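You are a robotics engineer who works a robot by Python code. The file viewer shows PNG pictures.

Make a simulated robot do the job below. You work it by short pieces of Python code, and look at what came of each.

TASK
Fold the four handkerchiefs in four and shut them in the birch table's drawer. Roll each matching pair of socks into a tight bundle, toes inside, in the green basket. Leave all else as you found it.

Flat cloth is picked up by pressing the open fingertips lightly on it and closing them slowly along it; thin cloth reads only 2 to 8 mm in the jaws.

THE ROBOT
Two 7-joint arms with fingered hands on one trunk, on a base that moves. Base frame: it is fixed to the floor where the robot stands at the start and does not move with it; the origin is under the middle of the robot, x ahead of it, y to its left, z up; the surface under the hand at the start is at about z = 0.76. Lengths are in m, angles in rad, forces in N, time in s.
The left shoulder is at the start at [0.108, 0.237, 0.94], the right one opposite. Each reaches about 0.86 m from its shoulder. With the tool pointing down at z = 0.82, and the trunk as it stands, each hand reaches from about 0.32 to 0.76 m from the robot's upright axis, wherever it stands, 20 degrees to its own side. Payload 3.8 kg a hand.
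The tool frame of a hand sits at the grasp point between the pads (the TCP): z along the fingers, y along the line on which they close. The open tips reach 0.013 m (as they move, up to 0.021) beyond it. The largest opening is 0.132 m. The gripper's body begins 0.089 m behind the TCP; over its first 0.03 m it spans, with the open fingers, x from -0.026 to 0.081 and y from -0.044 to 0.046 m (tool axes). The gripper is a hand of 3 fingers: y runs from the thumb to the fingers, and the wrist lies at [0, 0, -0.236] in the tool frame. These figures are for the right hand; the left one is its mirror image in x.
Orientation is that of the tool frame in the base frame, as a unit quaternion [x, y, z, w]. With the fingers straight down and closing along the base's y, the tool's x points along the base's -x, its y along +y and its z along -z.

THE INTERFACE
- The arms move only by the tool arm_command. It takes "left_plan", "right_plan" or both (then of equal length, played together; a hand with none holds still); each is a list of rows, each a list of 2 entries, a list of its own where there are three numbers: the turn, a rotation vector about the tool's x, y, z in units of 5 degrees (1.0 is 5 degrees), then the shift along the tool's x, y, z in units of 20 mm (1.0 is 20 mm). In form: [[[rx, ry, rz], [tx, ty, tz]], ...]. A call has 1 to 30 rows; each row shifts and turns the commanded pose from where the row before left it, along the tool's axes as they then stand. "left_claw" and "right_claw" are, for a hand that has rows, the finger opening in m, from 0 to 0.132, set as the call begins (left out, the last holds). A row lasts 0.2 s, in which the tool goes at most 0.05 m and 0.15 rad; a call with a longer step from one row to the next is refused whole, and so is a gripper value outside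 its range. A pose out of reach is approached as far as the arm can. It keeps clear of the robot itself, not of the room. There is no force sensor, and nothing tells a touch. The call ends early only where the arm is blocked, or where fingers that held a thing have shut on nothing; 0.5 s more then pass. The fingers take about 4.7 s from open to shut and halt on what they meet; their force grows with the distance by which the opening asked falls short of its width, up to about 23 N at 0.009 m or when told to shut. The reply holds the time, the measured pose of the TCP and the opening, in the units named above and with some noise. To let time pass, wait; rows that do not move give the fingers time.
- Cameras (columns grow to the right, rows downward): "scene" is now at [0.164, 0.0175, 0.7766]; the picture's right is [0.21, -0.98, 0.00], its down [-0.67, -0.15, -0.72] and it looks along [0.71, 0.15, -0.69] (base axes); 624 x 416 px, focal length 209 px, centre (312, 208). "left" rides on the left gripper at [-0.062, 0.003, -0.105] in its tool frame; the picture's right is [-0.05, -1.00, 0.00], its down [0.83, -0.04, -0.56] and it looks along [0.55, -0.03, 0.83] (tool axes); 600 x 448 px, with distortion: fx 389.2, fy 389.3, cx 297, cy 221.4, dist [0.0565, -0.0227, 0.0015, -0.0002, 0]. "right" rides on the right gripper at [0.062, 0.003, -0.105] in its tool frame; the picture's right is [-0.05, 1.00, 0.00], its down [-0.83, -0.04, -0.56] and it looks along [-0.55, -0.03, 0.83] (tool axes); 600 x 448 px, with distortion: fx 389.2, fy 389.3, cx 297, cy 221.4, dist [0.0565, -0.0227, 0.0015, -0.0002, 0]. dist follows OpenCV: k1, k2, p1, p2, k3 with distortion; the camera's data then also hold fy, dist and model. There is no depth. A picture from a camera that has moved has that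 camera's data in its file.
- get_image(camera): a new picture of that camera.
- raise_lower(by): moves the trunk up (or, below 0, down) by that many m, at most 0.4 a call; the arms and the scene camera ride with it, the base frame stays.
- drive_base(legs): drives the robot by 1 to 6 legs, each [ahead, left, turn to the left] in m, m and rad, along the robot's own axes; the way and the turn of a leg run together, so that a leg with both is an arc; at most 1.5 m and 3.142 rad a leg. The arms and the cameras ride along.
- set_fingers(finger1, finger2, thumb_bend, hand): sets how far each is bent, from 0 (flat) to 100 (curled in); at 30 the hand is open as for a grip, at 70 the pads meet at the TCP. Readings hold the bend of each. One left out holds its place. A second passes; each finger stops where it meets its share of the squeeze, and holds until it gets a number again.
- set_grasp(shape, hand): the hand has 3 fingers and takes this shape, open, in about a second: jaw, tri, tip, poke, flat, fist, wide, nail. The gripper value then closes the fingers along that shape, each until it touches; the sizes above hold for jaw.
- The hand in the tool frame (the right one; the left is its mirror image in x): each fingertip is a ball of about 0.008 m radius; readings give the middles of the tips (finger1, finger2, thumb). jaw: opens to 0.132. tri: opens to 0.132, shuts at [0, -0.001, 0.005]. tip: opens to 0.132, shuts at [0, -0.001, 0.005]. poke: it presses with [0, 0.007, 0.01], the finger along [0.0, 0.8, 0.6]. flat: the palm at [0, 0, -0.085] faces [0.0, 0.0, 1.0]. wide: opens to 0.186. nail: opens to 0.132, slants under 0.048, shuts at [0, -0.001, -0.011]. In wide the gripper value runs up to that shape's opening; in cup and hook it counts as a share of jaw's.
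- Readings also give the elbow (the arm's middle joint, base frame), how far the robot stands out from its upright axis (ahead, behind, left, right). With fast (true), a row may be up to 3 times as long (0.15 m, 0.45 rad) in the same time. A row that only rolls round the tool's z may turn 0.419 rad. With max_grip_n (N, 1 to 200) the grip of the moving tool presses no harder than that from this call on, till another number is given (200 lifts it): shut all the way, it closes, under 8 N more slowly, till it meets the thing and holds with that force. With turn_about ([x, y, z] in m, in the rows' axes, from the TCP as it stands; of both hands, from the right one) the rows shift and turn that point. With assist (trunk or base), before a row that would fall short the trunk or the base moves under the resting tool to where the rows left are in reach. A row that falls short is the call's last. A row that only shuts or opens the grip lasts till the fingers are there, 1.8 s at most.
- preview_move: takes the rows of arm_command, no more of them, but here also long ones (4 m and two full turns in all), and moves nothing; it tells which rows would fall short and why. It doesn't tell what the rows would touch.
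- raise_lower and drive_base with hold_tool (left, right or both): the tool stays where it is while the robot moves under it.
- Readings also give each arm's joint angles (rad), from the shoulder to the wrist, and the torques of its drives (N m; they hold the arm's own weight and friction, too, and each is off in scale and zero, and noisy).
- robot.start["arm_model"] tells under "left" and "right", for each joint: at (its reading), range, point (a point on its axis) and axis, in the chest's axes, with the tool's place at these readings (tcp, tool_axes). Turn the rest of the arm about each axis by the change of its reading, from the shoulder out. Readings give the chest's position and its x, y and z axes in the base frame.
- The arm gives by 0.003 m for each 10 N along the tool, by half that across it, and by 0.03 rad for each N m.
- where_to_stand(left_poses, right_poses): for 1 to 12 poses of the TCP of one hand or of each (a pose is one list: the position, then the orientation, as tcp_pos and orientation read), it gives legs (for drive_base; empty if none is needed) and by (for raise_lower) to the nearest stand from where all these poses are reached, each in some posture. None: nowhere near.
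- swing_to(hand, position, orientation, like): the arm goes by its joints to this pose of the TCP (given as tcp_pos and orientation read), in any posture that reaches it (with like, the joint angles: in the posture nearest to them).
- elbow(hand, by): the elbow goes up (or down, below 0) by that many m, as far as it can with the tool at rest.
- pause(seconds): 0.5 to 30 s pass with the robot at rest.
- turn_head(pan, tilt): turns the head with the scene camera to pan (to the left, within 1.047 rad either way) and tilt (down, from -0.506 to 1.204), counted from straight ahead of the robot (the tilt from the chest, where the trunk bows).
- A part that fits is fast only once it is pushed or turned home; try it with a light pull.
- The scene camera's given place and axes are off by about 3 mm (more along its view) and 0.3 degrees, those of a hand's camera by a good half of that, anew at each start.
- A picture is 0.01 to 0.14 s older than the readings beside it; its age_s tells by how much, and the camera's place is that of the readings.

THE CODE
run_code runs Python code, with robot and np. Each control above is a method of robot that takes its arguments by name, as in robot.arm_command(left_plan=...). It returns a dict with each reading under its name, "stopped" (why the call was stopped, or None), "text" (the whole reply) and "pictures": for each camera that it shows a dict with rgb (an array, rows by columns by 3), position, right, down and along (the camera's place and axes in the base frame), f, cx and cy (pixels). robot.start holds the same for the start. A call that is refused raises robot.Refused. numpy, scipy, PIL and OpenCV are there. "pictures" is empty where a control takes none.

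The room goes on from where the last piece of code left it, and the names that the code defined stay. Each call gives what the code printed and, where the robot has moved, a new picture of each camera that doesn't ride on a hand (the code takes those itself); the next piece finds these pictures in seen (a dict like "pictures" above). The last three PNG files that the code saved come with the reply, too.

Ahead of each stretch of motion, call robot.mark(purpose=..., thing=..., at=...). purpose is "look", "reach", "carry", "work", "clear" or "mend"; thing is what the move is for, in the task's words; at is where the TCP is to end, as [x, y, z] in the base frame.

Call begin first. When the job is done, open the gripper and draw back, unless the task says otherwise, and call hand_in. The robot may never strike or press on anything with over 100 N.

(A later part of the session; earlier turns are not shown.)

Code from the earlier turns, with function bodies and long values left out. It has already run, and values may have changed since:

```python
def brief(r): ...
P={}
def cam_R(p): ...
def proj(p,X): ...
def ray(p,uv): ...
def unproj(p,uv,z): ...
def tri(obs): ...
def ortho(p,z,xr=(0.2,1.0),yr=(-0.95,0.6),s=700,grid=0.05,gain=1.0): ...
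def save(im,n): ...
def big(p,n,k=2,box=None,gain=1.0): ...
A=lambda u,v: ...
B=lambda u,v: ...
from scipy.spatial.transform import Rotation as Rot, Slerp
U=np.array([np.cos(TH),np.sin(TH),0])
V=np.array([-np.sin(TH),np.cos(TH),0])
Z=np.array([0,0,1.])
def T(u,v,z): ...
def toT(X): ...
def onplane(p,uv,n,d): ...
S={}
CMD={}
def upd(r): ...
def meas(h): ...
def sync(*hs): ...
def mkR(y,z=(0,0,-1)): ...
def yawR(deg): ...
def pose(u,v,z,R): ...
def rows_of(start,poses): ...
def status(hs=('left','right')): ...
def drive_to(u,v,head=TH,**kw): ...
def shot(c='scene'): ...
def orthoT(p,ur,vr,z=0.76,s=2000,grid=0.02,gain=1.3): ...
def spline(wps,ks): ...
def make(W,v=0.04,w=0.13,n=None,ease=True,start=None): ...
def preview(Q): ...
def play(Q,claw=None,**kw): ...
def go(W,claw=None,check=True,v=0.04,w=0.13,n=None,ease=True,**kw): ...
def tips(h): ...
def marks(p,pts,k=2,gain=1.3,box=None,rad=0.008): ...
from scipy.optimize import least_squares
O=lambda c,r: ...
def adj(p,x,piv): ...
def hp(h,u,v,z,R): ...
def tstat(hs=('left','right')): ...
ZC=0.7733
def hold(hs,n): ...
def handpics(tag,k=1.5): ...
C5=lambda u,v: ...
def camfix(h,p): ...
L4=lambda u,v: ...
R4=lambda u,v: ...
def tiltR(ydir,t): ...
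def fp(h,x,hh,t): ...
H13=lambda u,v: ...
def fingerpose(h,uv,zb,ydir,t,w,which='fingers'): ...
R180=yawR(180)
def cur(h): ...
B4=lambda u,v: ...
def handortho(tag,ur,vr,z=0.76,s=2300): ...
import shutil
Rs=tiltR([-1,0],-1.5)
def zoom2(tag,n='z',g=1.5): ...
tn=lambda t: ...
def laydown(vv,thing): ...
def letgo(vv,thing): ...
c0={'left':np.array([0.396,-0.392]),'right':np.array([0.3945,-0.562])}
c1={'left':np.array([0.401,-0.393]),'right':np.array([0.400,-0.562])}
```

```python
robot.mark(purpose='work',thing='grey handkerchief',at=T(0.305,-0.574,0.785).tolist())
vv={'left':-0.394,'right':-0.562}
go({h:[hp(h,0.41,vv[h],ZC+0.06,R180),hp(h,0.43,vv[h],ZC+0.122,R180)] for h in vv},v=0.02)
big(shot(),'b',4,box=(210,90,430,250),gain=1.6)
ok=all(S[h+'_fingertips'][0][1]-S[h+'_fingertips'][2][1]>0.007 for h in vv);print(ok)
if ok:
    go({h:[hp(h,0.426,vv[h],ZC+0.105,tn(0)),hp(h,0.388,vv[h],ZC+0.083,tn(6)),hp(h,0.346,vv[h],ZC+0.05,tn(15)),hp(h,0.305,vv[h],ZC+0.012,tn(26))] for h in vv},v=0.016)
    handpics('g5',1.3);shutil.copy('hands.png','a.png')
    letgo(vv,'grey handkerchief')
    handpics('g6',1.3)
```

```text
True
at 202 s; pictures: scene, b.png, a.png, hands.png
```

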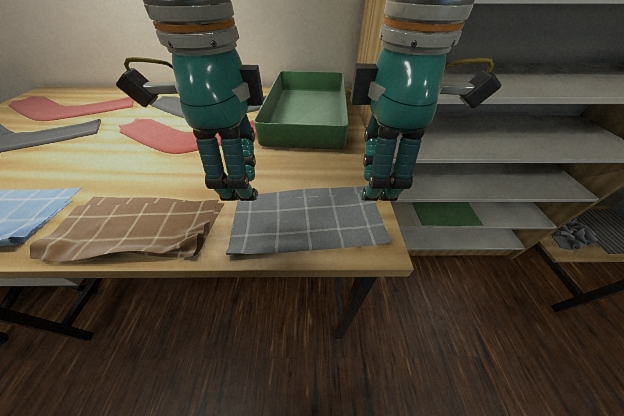

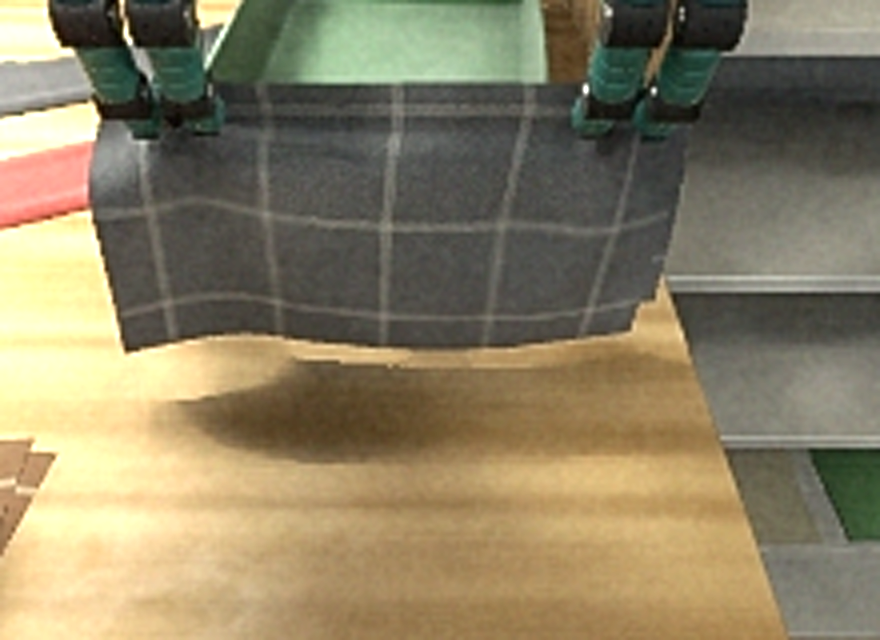

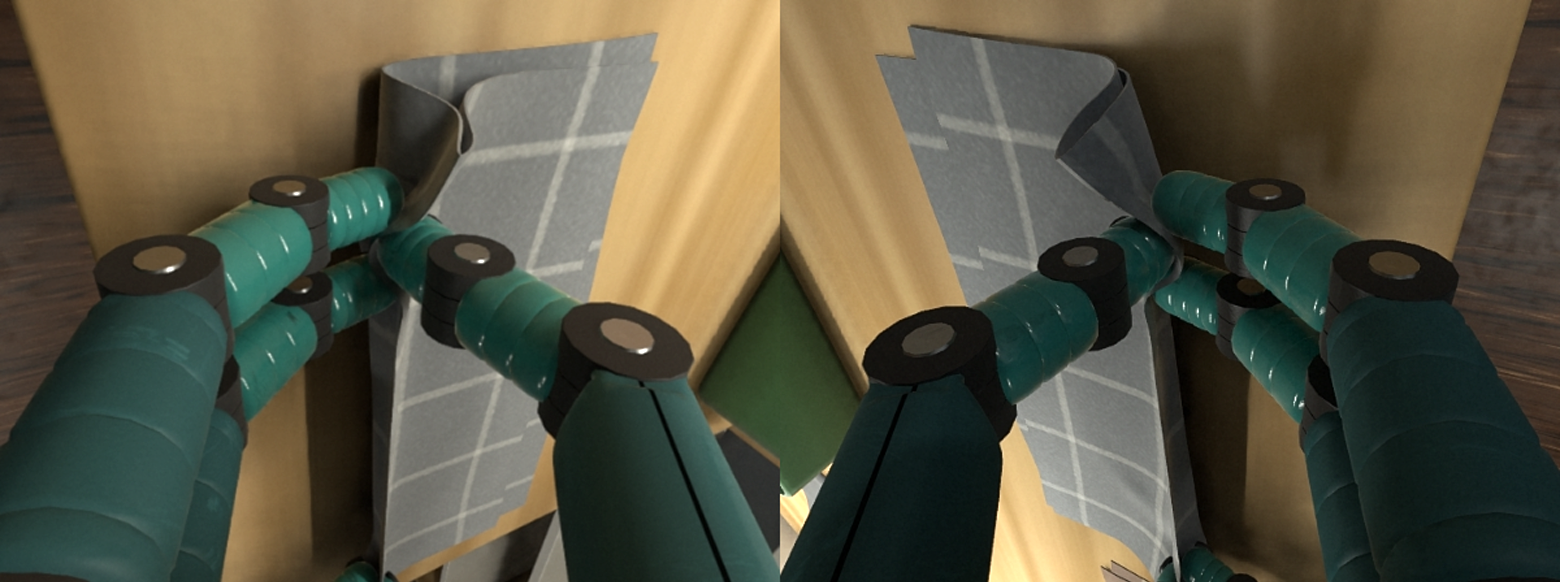

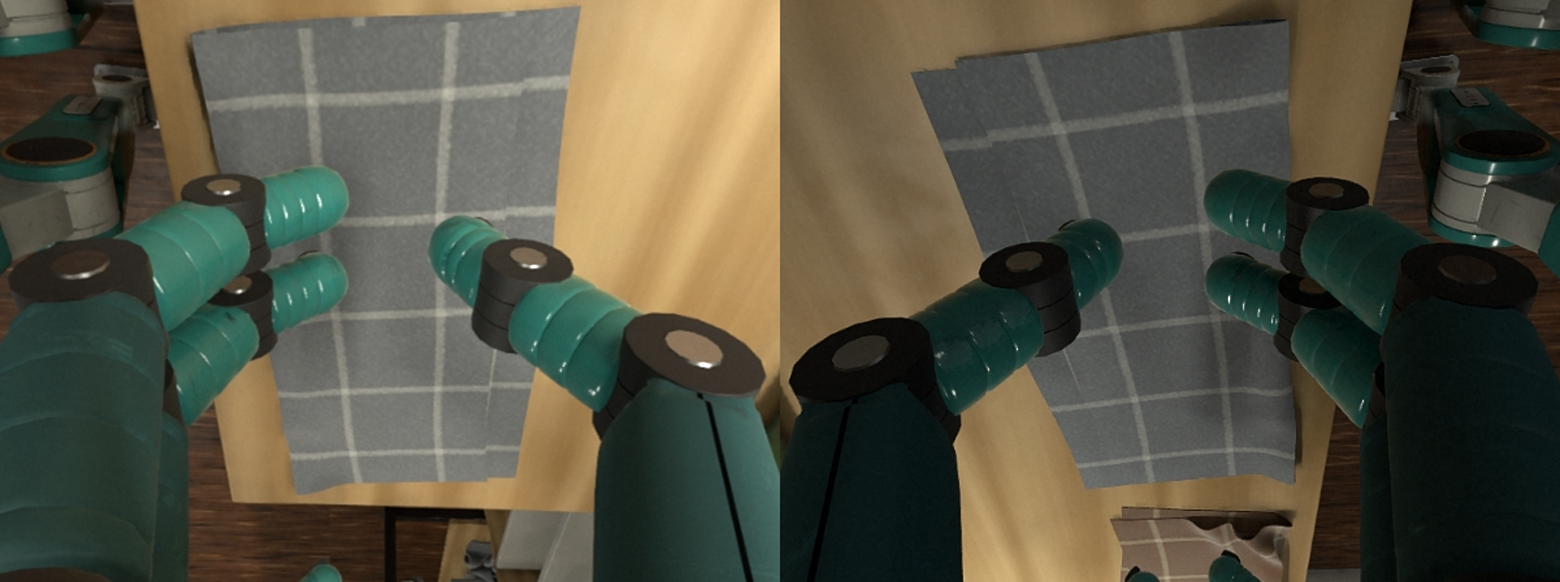

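```python
robot.mark(purpose='reach',thing="birch table's drawer",at=T(0.245,0.206,0.668).tolist())
drive_to(-0.215,-0.03)
upd(robot.raise_lower(by=-0.06));sync()
brief(S);tstat()
p=shot();P['d0']=p;big(p,'a',2,gain=1.4)
```

```text
base uv [-0.215 -0.028  0.   ] head -0.2
stopped None
t 207.6
left_tcp_pos [0.1886, 0.0243, 0.7872]
left_orientation [-0.645, 0.764, -0.002, 0.0]
left_opening 0.0196
right_tcp_pos [0.161, -0.1507, 0.7902]
right_orientation [-0.643, 0.766, -0.001, 0.003]
right_opening 0.0192
trunk travel left (down, up) [-0.419, 0.062]
robot x, y, heading [-0.2164, 0.0079, -0.168]
chest position [-0.1934, 0.0021, 1.121]
chest axes [[0.92, -0.1552, -0.3599], [0.1664, 0.9861, 0.0], [0.3549, -0.0599, 0.933]]
head pan, tilt [-0.002, 0.85]
stands out [0.46, 0.28, 0.44, 0.44]
left true uvz [0.1841 0.0574 0.7907] err [0. 0. 0.] rot err [0. 0. 0.] open 0.0196 tips [[-12.3, 18.6, 4.7], [11.5, 17.7, 5.0], [-0.5, -19.4, 3.8]] tq [11.6, 3.1, 5.21, 2.65, -0.01, -0.09, -0.01]
right true uvz [ 0.1836 -0.1102  0.7902] err [0. 0. 0.] rot err [0. 0. 0.] open 0.0192 tips [[11.4, 18.2, 6.6], [-12.7, 18.2, 5.2], [0.2, -19.3, 4.2]] tq [11.78, 3.63, 6.38, 1.73, -0.14, 0.04, 0.02]
at 208 s; pictures: scene, a.png
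```

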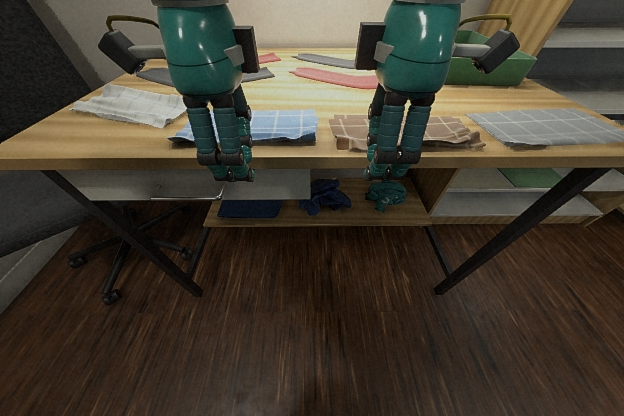

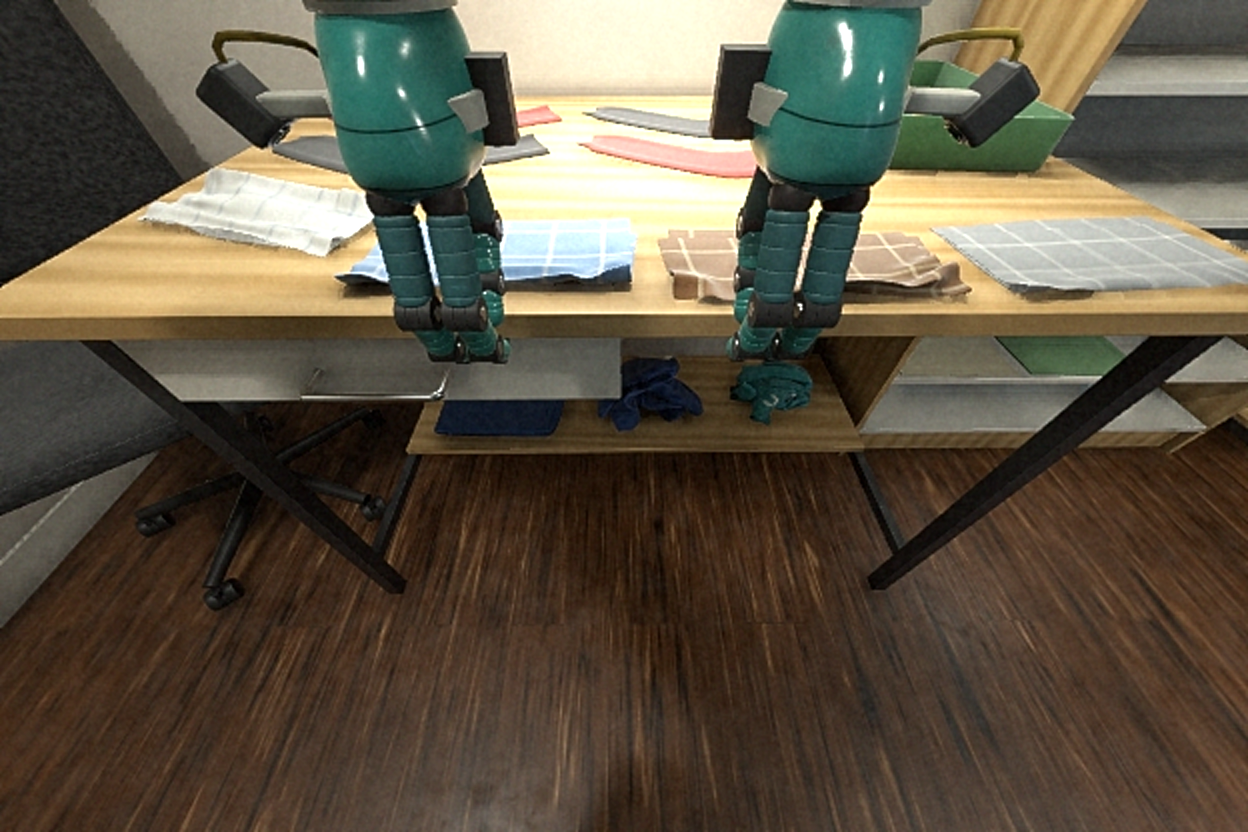

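```python
for n,a,b in [('handle R',(440,421),(441,397)),('handle L',(212,349),(305,397))]:
    X,e_=tri([(P['st'],A(*a)),(P['d0'],A(*b))]);print(n,toT(X).round(4),e_)
print(toT(onplane(P['d0'],[A(621,399),A(181,401)],U,0.271)).round(3))
def pitchR(deg): a=np.radians(deg); return mkR([-np.sin(a),0,-np.cos(a)],[np.cos(a),0,-np.sin(a)])
W={'left':[hp('left',0.17,0.15,0.75,pitchR(55)),hp('left',0.175,0.208,0.683,pitchR(12)),hp('left',0.245,0.208,0.669,pitchR(12)),hp('left',0.02,0.208,0.669,pitchR(12))],
   'right':[hp('right',0.18,-0.2,0.84,yawR(140))]*4}
Q=make(W);print(len(Q['left']),preview(Q))
big(P['g0'],'a',4,box=(420,100,624,330),gain=2.2)
```

```text
handle R [0.2269 0.1356 0.6812] [array([0.2, 1.4]), array([-0.2, -0.4])]
handle L [0.2337 0.266  0.6732] [array([ 0. , -0.2]), array([-0. ,  0.1])]
[[ 0.271 -0.027  0.631]
 [ 0.271  0.442  0.629]]
21 left hand would fall short: row 7, 8, 9, 10, 11, 12, 13, 15, 17, 18, 19, 20, 21 (row 7: joint 5 at its end (1 is at the shoulder); short by 0.013 m and 0.105 rad; another posture of the arm reaches the last pose; with assist the robot looks for a place from which the rows are in reach)
left fingertips at the last pose, as now bent (base frame): [[0.054, 0.212, 0.647], [0.05, 0.188, 0.647], [0.058, 0.199, 0.683]]
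right fingertips at the last pose, as now bent (base frame): [[0.122, -0.233, 0.833], [0.14, -0.218, 0.833], [0.155, -0.254, 0.834]]
at 208 s; pictures: scene, a.png
```

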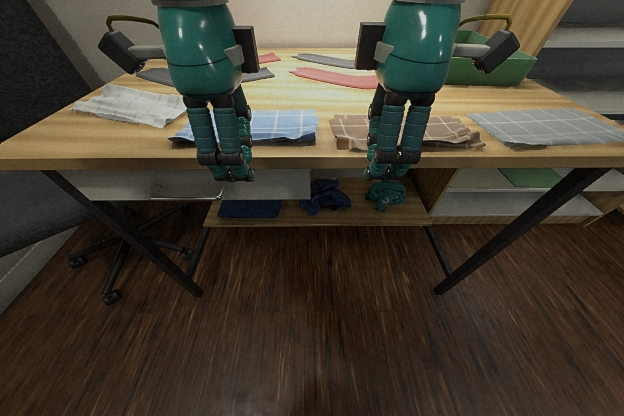

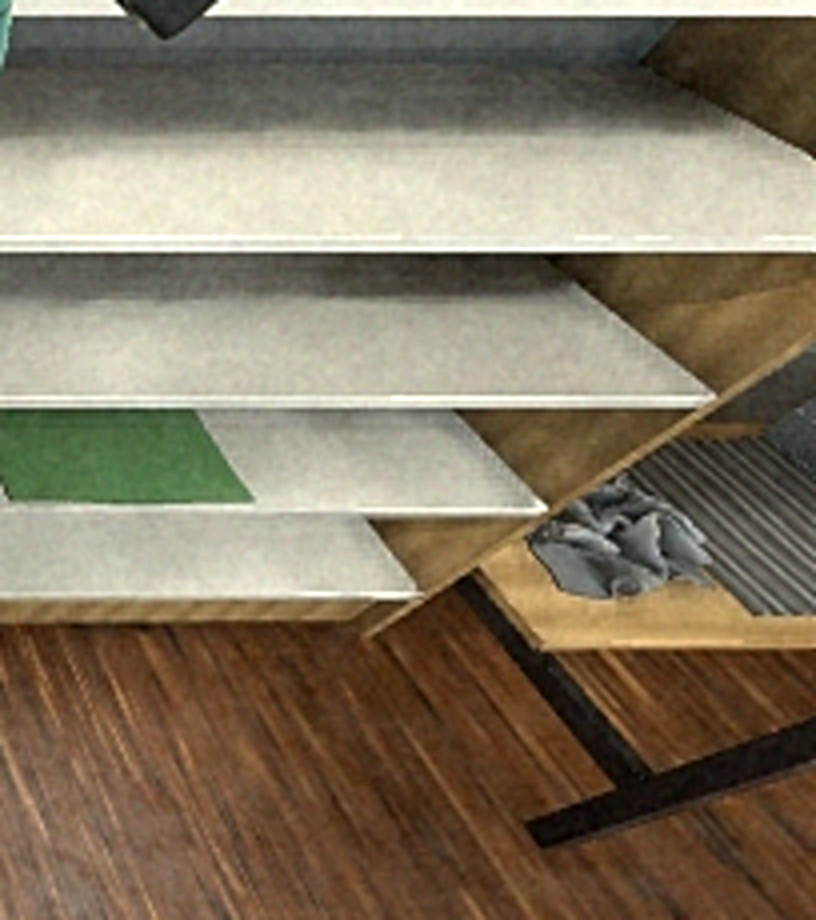

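```python
AM=robot.start['arm_model']
def fk(h,q,full=False):
    m=AM[h];R=np.eye(3);t=np.zeros(3);J=[]
    for i in range(7):
        a=np.array(m['axis'][i]);a=a/np.linalg.norm(a);p=np.array(m['point'][i])
        J.append((R@p+t,R@a))
        Ri=Rot.from_rotvec(a*(q[i]-m['at'][i])).as_matrix()
        t=t+R@(p-Ri@p);R=R@Ri
    C=np.array(S['chest axes']).T;c=np.array(S['chest position'])
    pos=c+C@(R@np.array(m['tcp'])+t);Rt=Rot.from_matrix(C@R@np.array(m['tool_axes']).T)
    return (pos,Rt,[(c+C@p,C@a) for p,a in J]) if full else (pos,Rt)
for h in('left','right'):
    p_,R_=fk(h,S[h+'_joint angles']);print(S[h+'_joint angles'],(p_-meas(h)[0]).round(4),(R_.inv()*meas(h)[1]).magnitude())
def ik(h,tp,q0,wq=0.003):
    rg=np.array(AM[h]['range']);q0=np.clip(q0,rg[:,0]+1e-3,rg[:,1]-1e-3)
    def fn(q):
        p,R=fk(h,q);return np.r_[p-tp[0],0.2*(R.inv()*tp[1]).as_rotvec(),wq*(q-q0)]
    s=least_squares(fn,q0,bounds=(rg[:,0],rg[:,1]));return s.x,np.linalg.norm(s.fun[:6])
rng=np.random.default_rng(0)
for nm,R_ in(('thumb up',pitchR(12)),('thumb down',pitchR(12)*Rot.from_euler('z',np.pi))):
    print(nm);rg=np.array(AM['left']['range'])
    for k in range(12):
        q,e_=ik('left',hp('left',0.245,0.208,0.669,R_),rng.uniform(rg[:,0],rg[:,1])*0.7,0.001)
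        if e_<0.002:
            q2,e2=ik('left',hp('left',0.02,0.208,0.669,R_),q)
            print(q.round(2),toT(fk('left',q,1)[2][3][0]).round(2),'->',q2.round(2),round(e2,3))
```

```text
[1.276, 0.754, -0.991, 2.037, -1.976, 1.742, 1.424] [-0.0003 -0.0004 -0.0002] 0.0019340332254093012
[1.401, 0.843, -1.14, 2.051, 1.251, -1.604, -1.669] [-0.0003 -0.0004  0.    ] 0.002009467258057157
thumb up
[ 0.03 -0.4   0.37  1.77 -1.72  0.41 -1.76] [-0.25  0.1   0.82] -> [-0.64 -0.4   0.17  1.9  -1.01  0.68 -2.36] 0.0
[-0.04 -0.03 -0.01  1.76 -1.    0.01 -2.17] [-0.27  0.2   0.81] -> [-0.66 -0.29  0.07  1.9  -0.82  0.59 -2.49] 0.0
[ 0.02  0.34 -0.34  1.77  1.71  0.4   1.71] [-0.25  0.31  0.82] -> [-0.39  0.6  -0.7   1.92  1.21  0.85  2.2 ] 0.0
[-0.04 -0.02 -0.02  1.76 -2.36 -0.01 -0.8 ] [-0.27  0.21  0.81] -> [-0.57  0.28 -0.37  1.91 -2.49 -0.52 -0.56] 0.0
[-0.04 -0.05  0.01  1.76 -1.49  0.04 -1.7 ] [-0.27  0.2   0.81] -> [-0.64 -0.4   0.17  1.9  -1.01  0.68 -2.36] 0.0
[-0.01  0.21 -0.22  1.77 -1.49 -0.25 -1.49] [-0.26  0.27  0.81] -> [-0.43  0.55 -0.63  1.92 -2.01 -0.79 -0.9 ] 0.0
[ 0.45  0.85 -1.1   1.79 -1.12 -1.09 -1.13] [-0.11  0.43  0.88] -> [ 0.07  0.89 -1.33  1.93 -1.55 -1.41 -1.05] 0.0
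[ 0.42  0.84 -1.06  1.79 -1.13 -1.07 -1.14] [-0.11  0.43  0.87] -> [ 0.04  0.88 -1.29  1.93 -1.57 -1.38 -1.05] 0.0
[ 0.03 -0.4   0.37  1.77  1.42 -0.42  1.38] [-0.25  0.1   0.82] -> [-0.64 -0.4   0.17  1.9   2.14 -0.68  0.79] 0.0
[ 0.49  0.87 -1.16  1.79 -1.1  -1.13 -1.11] [-0.09  0.43  0.88] -> [ 0.12  0.9  -1.39  1.94 -1.53 -1.45 -1.04] 0.0
[ 0.76  0.93 -1.53  1.79 -0.97 -1.36 -0.97] [-0.03  0.43  0.91] -> [ 0.39  0.9  -1.74  1.94 -1.38 -1.71 -1.01] 0.0
thumb down
[-0.04  0.   -0.04  1.76 -1.68 -0.03  1.68] [-0.27  0.21  0.81] -> [-0.49  0.46 -0.54  1.91 -2.13 -0.69  2.32] 0.0
[ 0.42  0.84 -1.05  1.79  2.    1.06 -1.15] [-0.11  0.43  0.87] -> [ 0.04  0.88 -1.28  1.93  1.57  1.37 -1.05] 0.0
[-0.04 -0.02 -0.02  1.76  0.66  0.   -0.68] [-0.27  0.21  0.81] -> [-0.59  0.24 -0.34  1.91  0.56  0.5  -0.48] 0.0
[ 0.8   0.93 -1.58  1.79  2.19  1.39 -0.95] [-0.02  0.43  0.91] -> [ 0.43  0.89 -1.78  1.94  1.78  1.75 -1.01] 0.0
[ 0.18  0.64 -0.68  1.78  1.86  0.76 -1.29] [-0.19  0.39  0.84] -> [-0.22  0.76 -0.94  1.93  1.4   1.09 -1.02] 0.0
[-0.04 -0.02 -0.02  1.76  0.97  0.   -0.99] [-0.27  0.21  0.81] -> [-0.55  0.33 -0.42  1.91  0.77  0.56 -0.65] 0.0
[-0.04 -0.03 -0.01  1.76 -1.16  0.01  1.13] [-0.27  0.2   0.81] -> [-0.65 -0.34  0.11  1.9  -0.91  0.63  0.72] 0.0
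at 208 s; pictures: none, as the robot has not moved
```

```python
Rd=pitchR(12)*Rot.from_euler('z',np.pi)
q0=np.array(S['left_joint angles'])
for uu in(0.15,):
  for like in([0.42,0.84,-1.06,1.79,-1.15,-1.07,2.0],[0.18,0.64,-0.68,1.78,-1.28,-0.76,1.85]):
    qt,e_=ik('left',hp('left',uu,0.208,0.689,Rd),np.array(like));print(qt.round(2),e_)
    for s in np.linspace(0,1,9):
        p_,R_=fk('left',q0+(qt-q0)*s);print('  ',toT(p_).round(3),toT(R_.apply([0,0,1])).round(2),'cam',toT(p_+R_.apply([-0.08,0,-0.11])).round(2))
# the same as rows
qt,_=ik('left',hp('left',0.15,0.208,0.689,Rd),np.array([0.42,0.84,-1.06,1.79,-1.15,-1.07,2.0]))
print(preview(make({'left':[hp('left',0.15,0.208,0.689,Rd)]})))
```

```text
[ 0.24  0.91 -1.12  1.99 -1.28 -1.2   1.97] 1.2431215991725976e-05
   [0.182 0.055 0.787] [ 0. -0. -1.] cam [0.18 0.13 0.9 ]
   [ 0.14  -0.005  0.753] [-0.13 -0.34 -0.93] cam [0.14 0.11 0.83]
   [ 0.112 -0.056  0.748] [-0.18 -0.63 -0.75] cam [0.1  0.07 0.79]
   [ 0.107 -0.087  0.759] [-0.09 -0.85 -0.52] cam [0.06 0.04 0.77]
   [ 0.126 -0.09   0.771] [ 0.12 -0.95 -0.29] cam [0.05 0.02 0.76]
   [ 0.157 -0.059  0.77 ] [ 0.41 -0.9  -0.15] cam [0.04 0.01 0.76]
   [0.183 0.005 0.751] [ 0.7  -0.71 -0.1 ] cam [0.05 0.03 0.75]
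   [0.184 0.098 0.719] [ 0.91 -0.39 -0.14] cam [0.05 0.07 0.73]
   [0.148 0.205 0.685] [ 0.98 -0.   -0.21] cam [0.04 0.13 0.71]
[-0.04  0.71 -0.73  1.98 -1.42 -0.86  1.88] 1.47812360629574e-05
   [0.182 0.055 0.787] [ 0. -0. -1.] cam [0.18 0.13 0.9 ]
   [ 0.14  -0.006  0.754] [-0.13 -0.34 -0.93] cam [0.14 0.11 0.83]
   [ 0.114 -0.057  0.75 ] [-0.17 -0.64 -0.75] cam [0.1  0.07 0.79]
   [ 0.111 -0.089  0.761] [-0.08 -0.85 -0.52] cam [0.07 0.04 0.77]
   [ 0.13  -0.091  0.773] [ 0.13 -0.95 -0.29] cam [0.05 0.02 0.76]
   [ 0.161 -0.06   0.773] [ 0.42 -0.9  -0.14] cam [0.05 0.01 0.76]
   [0.186 0.005 0.755] [ 0.71 -0.7  -0.08] cam [0.05 0.03 0.75]
   [0.186 0.098 0.723] [ 0.91 -0.39 -0.12] cam [0.05 0.07 0.73]
   [0.148 0.205 0.685] [ 0.98  0.   -0.21] cam [0.04 0.13 0.71]
left hand would fall short: row 21, 22, 23, 24, 25, 26 (row 21: joint 3, 6 at its end (1 is at the shoulder); short by 0.007 m and 0.105 rad; another posture of the arm reaches the last pose; with assist the robot looks for a place from which the rows are in reach)
left fingertips at the last pose, as now bent (base frame): [[0.185, 0.166, 0.701], [0.189, 0.189, 0.701], [0.179, 0.179, 0.665]]
at 208 s; pictures: scene
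```

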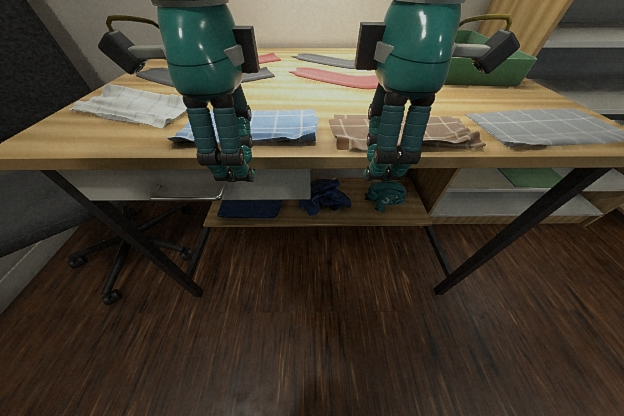

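```python
robot.mark(purpose='reach',thing='grey handkerchief',at=T(0.34,-0.485,0.84).tolist())
r=go({'right':[hp('right',0.20,-0.22,0.835,yawR(150)),hp('right',0.335,-0.475,0.84,yawR(94))]})
if r:
    robot.mark(purpose='reach',thing="birch table's drawer",at=T(0.245,0.206,0.668).tolist())
    tp=hp('left',0.15,0.208,0.689,Rd)
    r=upd(robot.swing_to(hand='left',position=tp[0].tolist(),orientation=tp[1].as_quat().tolist(),like=[0.24,0.91,-1.12,1.99,-1.28,-1.2,1.97]))
    sync('left');status()
    handpics('d1',1.3)
    print(preview(make({'left':[hp('left',0.245,0.208,0.669,Rd),hp('left',0.0,0.208,0.669,Rd)]})))
```

```text
left uvz [0.1479 0.2059 0.6856] err mm [0. 0. 0.] y [ 0.21 -0.    0.98] z [ 0.98 -0.   -0.21] open 0.0196 q [0.201, 0.887, -1.075, 1.986, -1.288, -1.162, 1.96]
right uvz [ 0.3352 -0.4871  0.8385] err mm [ 0.2 -0.1 -1.5] y [-0.07  1.   -0.  ] z [-0.01 -0.   -1.  ] open 0.0192 q [1.279, 1.306, -0.881, 1.262, 1.496, -1.525, -1.407]
every row is in reach
left fingertips at the last pose, as now bent (base frame): [[0.038, 0.189, 0.682], [0.042, 0.213, 0.682], [0.032, 0.203, 0.646]]
at 215 s; pictures: scene, hands.png
```

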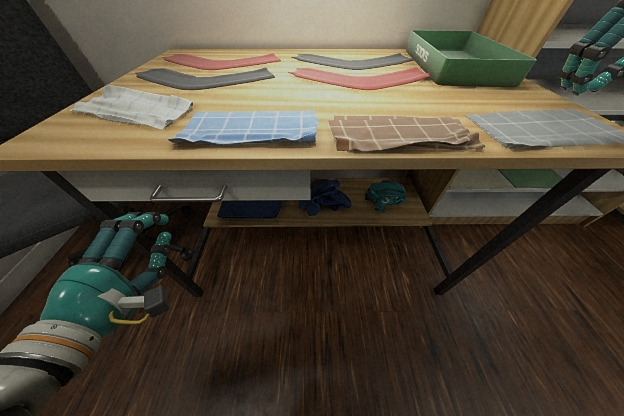

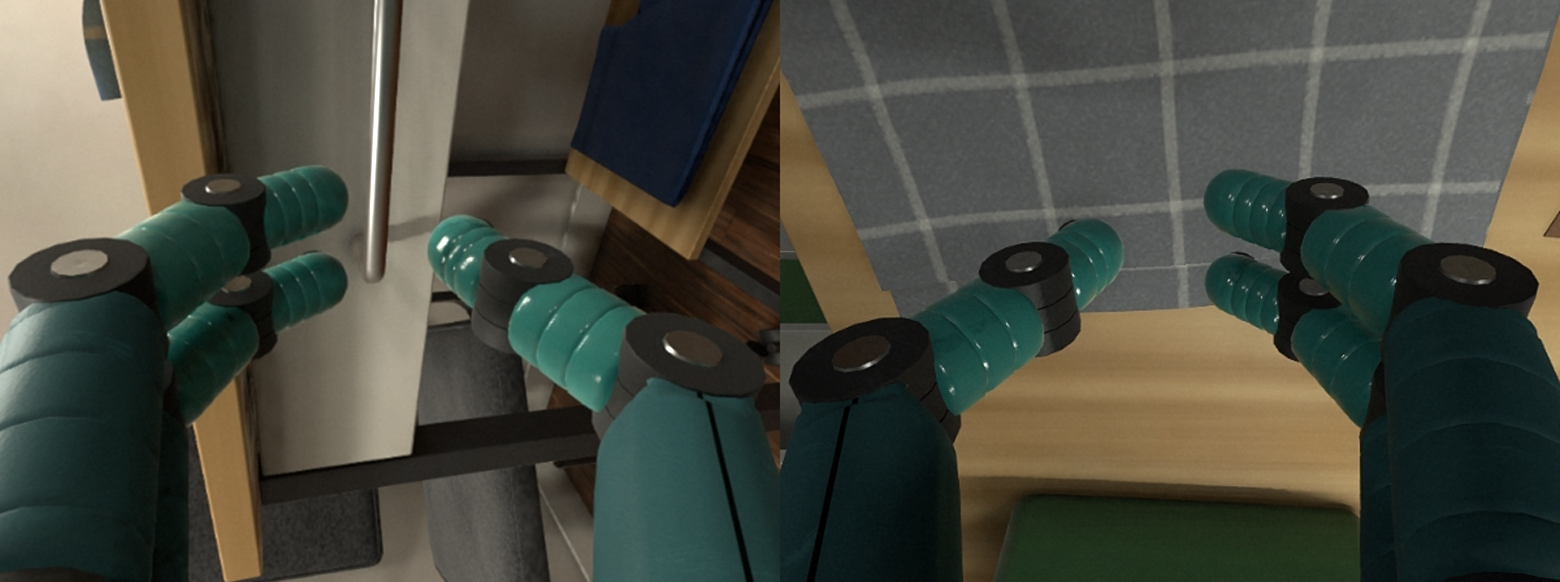

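```python
pl=camfix('left',P['d1left'])
print(toT(onplane(pl,[H13(388,20),H13(376,262)],U,0.2345)).round(4))
print('front edges',toT(onplane(pl,[H13(262,474),H13(412,454),H13(466,20)],U,0.271)).round(4))
print('table underside edge',toT(onplane(pl,[H13(185,0),H13(259,520)],U,0.2395)).round(4))
```

```text
[[0.2345 0.1678 0.6725]
 [0.2345 0.2612 0.6727]]
front edges [[0.271  0.4419 0.7348]
 [0.271  0.4447 0.6316]
 [0.271  0.1709 0.6317]]
table underside edge [[0.2395 0.1652 0.736 ]
 [0.2395 0.4431 0.7368]]
at 215 s; pictures: none, as the robot has not moved
```

```python
go({'left':[hp('left',0.21,0.208,0.677,Rd),hp('left',0.246,0.208,0.6695,Rd)]},claw={'left':0.028},v=0.025)
play(hold(['left'],5),claw={'left':0.002})
tstat(['left'])
robot.mark(purpose='work',thing="birch table's drawer",at=T(0.03,0.206,0.666).tolist())
go({'left':[hp('left',0.186,0.208,0.6695,Rd)]},v=0.012)
tstat(['left']);big(shot('left'),'a',1.5,gain=1.5)
```

```text
left true uvz [0.2467 0.2076 0.6696] err [ 0.7 -0.4  0.1] rot err [-0.3  0.1 -0.1] open 0.0 tips [[-12.3, 2.5, 5.3], [11.7, 3.8, 5.5], [0.4, -5.8, 3.2]] tq [3.04, 5.49, 3.14, 5.69, -0.5, -0.34, 0.02]
left true uvz [0.1869 0.2075 0.669 ] err [ 0.9 -0.5 -0.5] rot err [-0.2  0.1 -0. ] open 0.0 tips [[-11.7, 0.4, 4.0], [11.5, 1.5, 3.5], [0.0, -2.6, 2.1]] tq [0.54, 5.5, 2.45, 6.78, -1.2, -0.84, 0.09]
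at 221 s; pictures: scene, a.png
```

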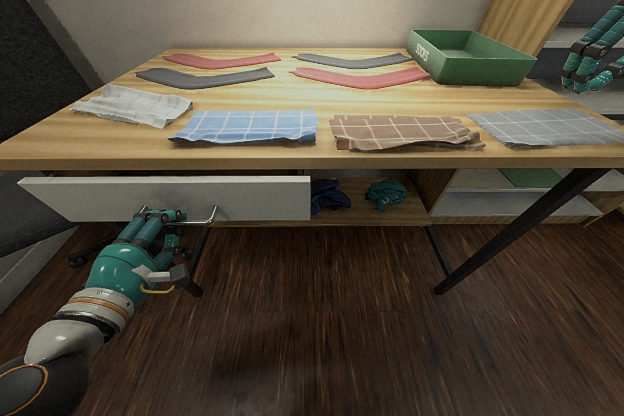

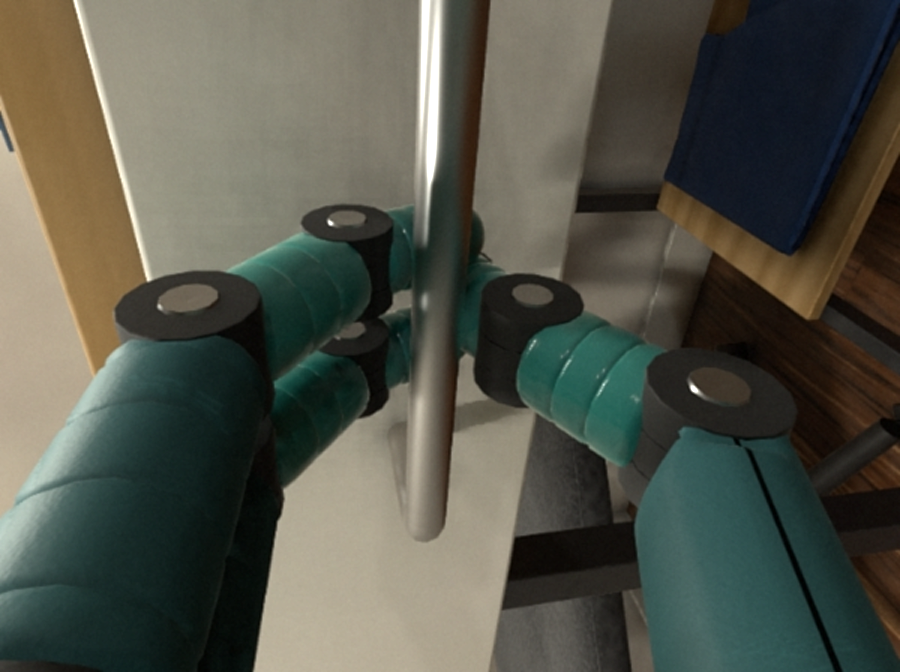

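```python
go({'left':[hp('left',0.066,0.208,0.6695,Rd)]},v=0.02)
tstat(['left'])
for uu in (0.04,0.015):
    if abs((toT(meas('left')[0]-CMD['left'][0]))[0])<0.003 and not S['stopped']:
        go({'left':[hp('left',uu,0.208,0.6695,Rd)]},v=0.008,ease=False);tstat(['left'])
p=shot();P['d2']=p;big(p,'a',2,gain=1.5)
```

```text
left true uvz [0.0674 0.2076 0.669 ] err [ 1.4 -0.4 -0.5] rot err [-0.3  0.  -0.1] open 0.0 tips [[-11.7, 0.4, 4.0], [11.5, 1.5, 3.5], [0.1, -2.2, 1.8]] tq [-3.45, 5.16, 0.67, 5.33, -0.66, -0.79, 0.07]
left true uvz [0.0413 0.2075 0.6687] err [ 1.3 -0.5 -0.8] rot err [-0.4  0.1  0. ] open 0.0 tips [[-11.7, 0.4, 4.0], [11.5, 1.5, 3.5], [0.1, -2.2, 1.8]] tq [-5.6, 5.23, -0.31, 5.36, -0.4, -0.52, 0.01]
left true uvz [0.0166 0.2081 0.6687] err [ 1.6  0.1 -0.8] rot err [-0.4 -0.  -0.2] open 0.0 tips [[-11.7, 0.4, 4.0], [11.5, 1.5, 3.5], [0.1, -2.2, 1.8]] tq [-6.38, 4.57, -0.81, 4.49, -0.35, -0.59, 0.1]
at 226 s; pictures: scene, a.png
```

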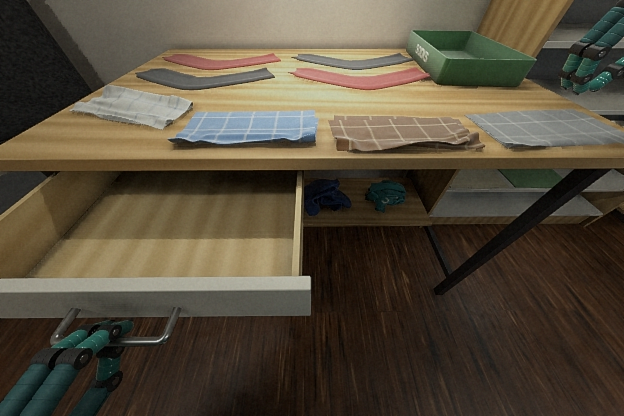

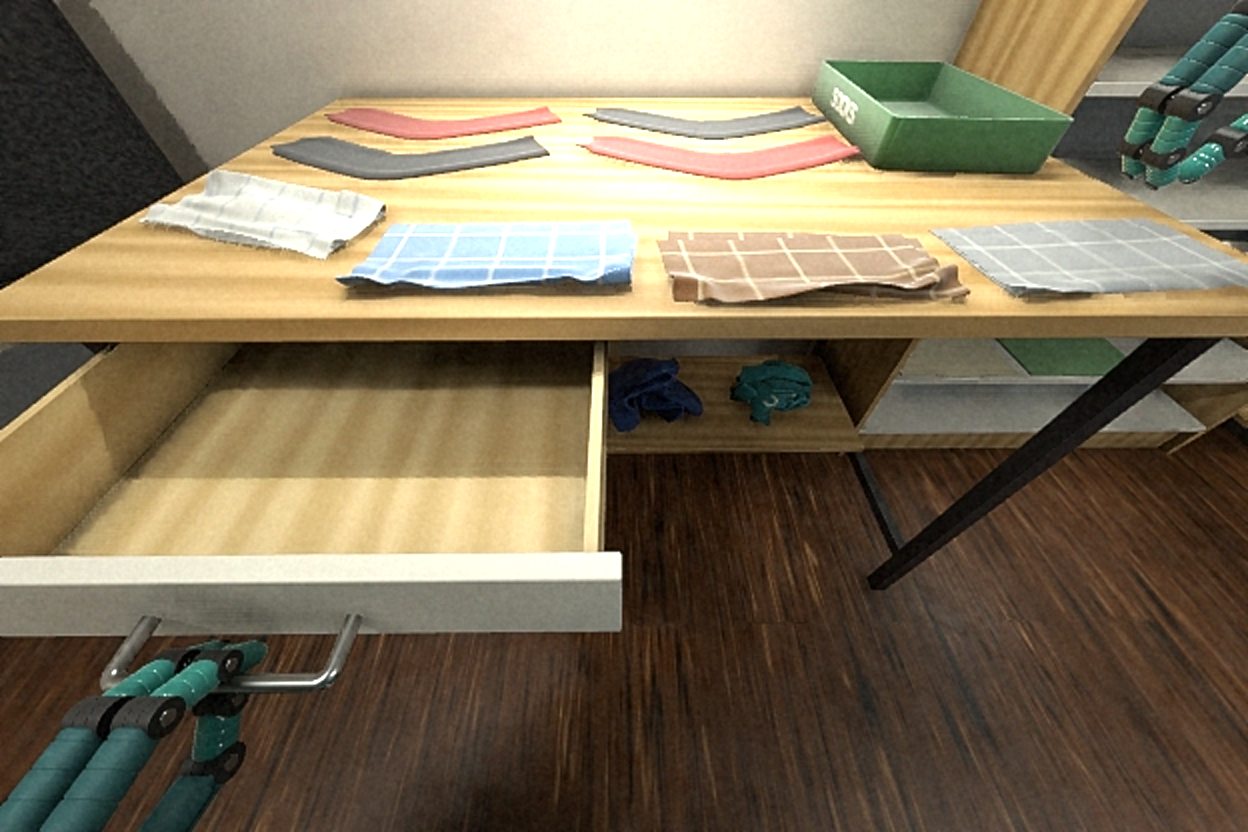

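```python
p=P['d2']
print('front top',toT(onplane(p,[A(620,581),A(620,552),A(300,556)],Z,0.734)).round(3))
print('right wall top',toT(onplane(p,[A(585,550),A(600,550),A(595,343),A(606,343)],Z,0.725)).round(3))
print('left wall top',toT(onplane(p,[A(0,440),A(118,346)],Z,0.725)).round(3))
for vw in(0.41,0.418): print('floor',toT(onplane(p,[A(60,552),A(235,355)],V,vw)).round(3))
for name,mid in (('a',[mkR([0.7,0,0.7],[0.7,0,-0.7]),yawR(-30)]),('b',[mkR([0.4,-0.6,0.6],[0.75,0,-0.6]),yawR(-70)]),('c',[mkR([0.3,-0.8,0.5],[0.75,0.3,-0.5]),mkR([0,-1,0],[0.3,0.2,-1])])):
    W={'left':[hp('left',-0.02,0.208,0.677,Rd),hp('left',-0.015,0.215,0.76,Rd),hp('left',0.10,0.22,0.83,mid[0]),hp('left',0.24,0.17,0.85,mid[1]),hp('left',0.335,0.09,0.84,yawR(-90))]}
    Q=make(W);print(name,len(Q['left']),preview(Q)[:330])
pr=camfix('right',P['d1right']);save(orthoT(pr,(0.26,0.44),(-0.62,-0.33),s=3600,z=0.761,gain=1.8),'a')
```

```text
front top [[ 0.043 -0.028  0.734]
 [ 0.059 -0.028  0.734]
 [ 0.057  0.146  0.734]]
right wall top [[ 0.064 -0.008  0.725]
 [ 0.064 -0.016  0.725]
 [ 0.25  -0.005  0.725]
 [ 0.25  -0.015  0.725]]
left wall top [[0.145 0.405 0.725]
 [0.248 0.405 0.725]]
floor [[0.101 0.41  0.64 ]
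 [0.33  0.41  0.645]]
floor [[0.103 0.418 0.635]
 [0.336 0.418 0.64 ]]
a 25 left hand would fall short: row 6, 7, 8, 9, 10, 11, 12, 13, 14, 15, 16, 17, 18, 19, 20, 21, 22, 23, 24 (row 6: joint 4 at its end (1 is at the shoulder); short by 0.02 m and 0.087 rad; another posture of the arm reaches the last pose; with assist the robot looks for a place from which the rows are in reach)
left fingertips at th
b 23 left hand would fall short: row 7, 8, 9, 10, 11, 12, 13, 14, 15, 16, 17, 18, 19, 20, 21, 22, 23 (row 7: joint 4 at its end (1 is at the shoulder); short by 0.02 m and 0.105 rad; another posture of the arm reaches the last pose; with assist the robot looks for a place from which the rows are in reach)
left fingertips at the last 
c 25 left hand would fall short: row 7, 8, 9, 10, 11, 12, 13, 14, 15, 16, 17, 18, 19, 20, 21, 22, 23, 24, 25 (row 7: joint 4 at its end (1 is at the shoulder); short by 0.006 m and 0.052 rad; another posture of the arm reaches the last pose; with assist the robot looks for a place from which the rows are in reach)
left fingertips at
at 226 s; pictures: scene, a.png
```

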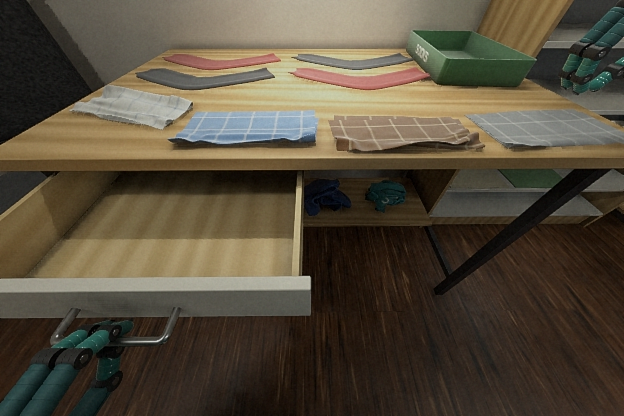

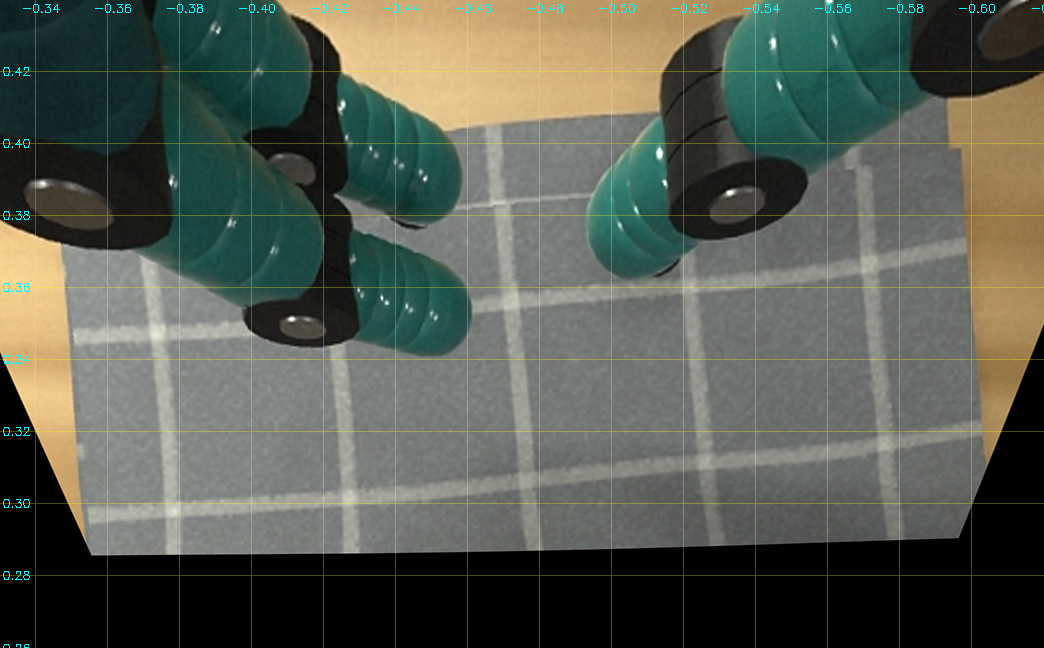

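```python
def Rdn(p_): return pitchR(p_)*Rot.from_euler('z',np.pi)
W={'left':[hp('left',-0.022,0.208,0.677,Rd),hp('left',-0.02,0.21,0.78,Rdn(-12)),hp('left',0.09,0.22,0.84,Rdn(-10))]}
Q=make(W);print(len(Q['left']),preview(Q)[:330])
q0=np.array(S['left_joint angles'])
for x in Q['left']: q0,e_=ik('left',x,q0)
print(q0.round(2),e_)
tp=hp('left',0.335,0.088,0.84,yawR(-90))
for like in([1.3,0.7,-1.0,1.4,1.15,-1.6,-0.25],[1.3,0.7,-1.0,1.4,-2.0,1.6,2.9]):
    qt,e_=ik('left',tp,np.array(like));print(qt.round(2),e_)
    for s in np.linspace(0,1,9):
        p_,R_=fk('left',q0+(qt-q0)*s);print('  ',toT(p_).round(3),toT(R_.apply([0,0,1])).round(2),'cam',toT(p_+R_.apply([-0.08,0,-0.11])).round(2))
```

```text
10 every row is in reach
left fingertips at the last pose, as now bent (base frame): [[0.124, 0.187, 0.838], [0.127, 0.211, 0.838], [0.124, 0.199, 0.834]]
[ 0.05  1.03 -1.11  2.25 -1.74 -1.4   1.98] 3.381945057396038e-06
[ 1.49  0.73 -0.94  1.48  1.27 -1.71 -0.58] 2.2199254288237096e-05
   [0.088 0.218 0.836] [ 0.98 -0.    0.17] cam [-0.02  0.14  0.82]
   [0.155 0.249 0.783] [0.99 0.16 0.01] cam [0.06 0.16 0.76]
   [0.215 0.276 0.742] [ 0.94  0.31 -0.15] cam [0.13 0.17 0.72]
   [0.265 0.29  0.714] [ 0.84  0.43 -0.33] cam [0.18 0.19 0.69]
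   [0.304 0.287 0.7  ] [ 0.7   0.48 -0.52] cam [0.21 0.18 0.69]
   [0.33  0.264 0.701] [ 0.54  0.47 -0.7 ] cam [0.24 0.17 0.72]
   [0.345 0.219 0.723] [ 0.37  0.37 -0.85] cam [0.25 0.14 0.78]
   [0.346 0.157 0.767] [ 0.19  0.2  -0.96] cam [0.25 0.11 0.85]
   [0.333 0.085 0.836] [ 0.  0. -1.] cam [0.25 0.09 0.95]
[ 1.49  0.73 -0.94  1.48 -1.87  1.71  2.56] 2.2923387413721818e-05
   [0.088 0.218 0.836] [ 0.98 -0.    0.17] cam [-0.02  0.14  0.82]
   [0.138 0.124 0.819] [ 0.91 -0.37  0.17] cam [0.01 0.09 0.8 ]
   [0.17  0.046 0.795] [ 0.75 -0.66  0.07] cam [0.04 0.06 0.77]
   [ 0.195 -0.007  0.766] [ 0.54 -0.83 -0.11] cam [0.07 0.04 0.76]
   [ 0.221 -0.032  0.739] [ 0.35 -0.87 -0.35] cam [0.11 0.04 0.76]
   [ 0.252 -0.028  0.724] [ 0.21 -0.77 -0.6 ] cam [0.15 0.05 0.77]
   [ 0.285 -0.002  0.732] [ 0.11 -0.57 -0.82] cam [0.19 0.06 0.81]
   [0.315 0.039 0.769] [ 0.05 -0.3  -0.95] cam [0.23 0.08 0.87]
   [0.333 0.085 0.836] [ 0.  0. -1.] cam [0.25 0.09 0.95]
at 226 s; pictures: scene
```

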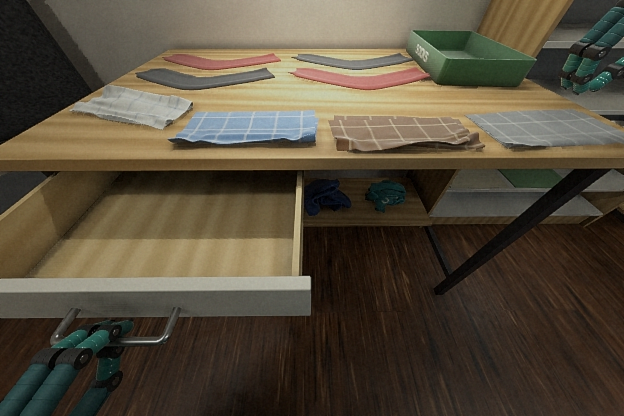

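```python
qt,_=ik('left',tp,np.array([1.3,0.7,-1.0,1.4,1.15,-1.6,-0.25]))
wps=[hp('left',-0.022,0.208,0.677,Rd),hp('left',-0.02,0.21,0.78,Rdn(-12)),hp('left',0.09,0.22,0.84,Rdn(-10))]
for s in (0.25,0.5,0.75):
    p_,R_=fk('left',q0+(qt-q0)*s);x=toT(p_);wps.append(hp('left',x[0],x[1],0.85,R_))
wps.append(tp)
Q=make({'left':wps},v=0.045,w=0.14);t=preview(Q);print(len(Q['left']),t[:330])
if 'every row' in t:
    robot.mark(purpose='clear',thing="birch table's drawer",at=T(0.335,0.088,0.84).tolist())
    play(hold(['left'],4),claw={'left':0.022})
    tstat(['left'])
    if S['left_fingertips'][0][1]>0.015:
        play(Q);status()
        handpics('d3',1.3)
```

```text
30 every row is in reach
left fingertips at the last pose, as now bent (base frame): [[0.33, 0.03, 0.833], [0.354, 0.025, 0.834], [0.342, 0.031, 0.835]]
left true uvz [0.0152 0.2082 0.6685] err [ 0.2  0.2 -1. ] rot err [-0.3 -0.1 -0. ] open 0.0212 tips [[-12.1, 19.0, 4.7], [12.6, 18.2, 4.9], [0.7, -19.9, 4.2]] tq [-4.27, 4.3, 0.11, 5.36, -0.6, -0.46, 0.06]
left uvz [0.3328 0.0851 0.8362] err mm [-0.2 -0.4 -0.3] y [-0. -1.  0.] z [ 0.01 -0.   -1.  ] open 0.0212 q [1.414, 0.672, -0.798, 1.489, 1.164, -1.801, -0.616]
right uvz [ 0.3354 -0.4867  0.839 ] err mm [ 0.4  0.3 -1. ] y [-0.07  1.   -0.  ] z [-0.01 -0.   -1.  ] open 0.0192 q [1.281, 1.307, -0.881, 1.265, 1.496, -1.527, -1.405]
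at 234 s; pictures: scene, hands.png
```

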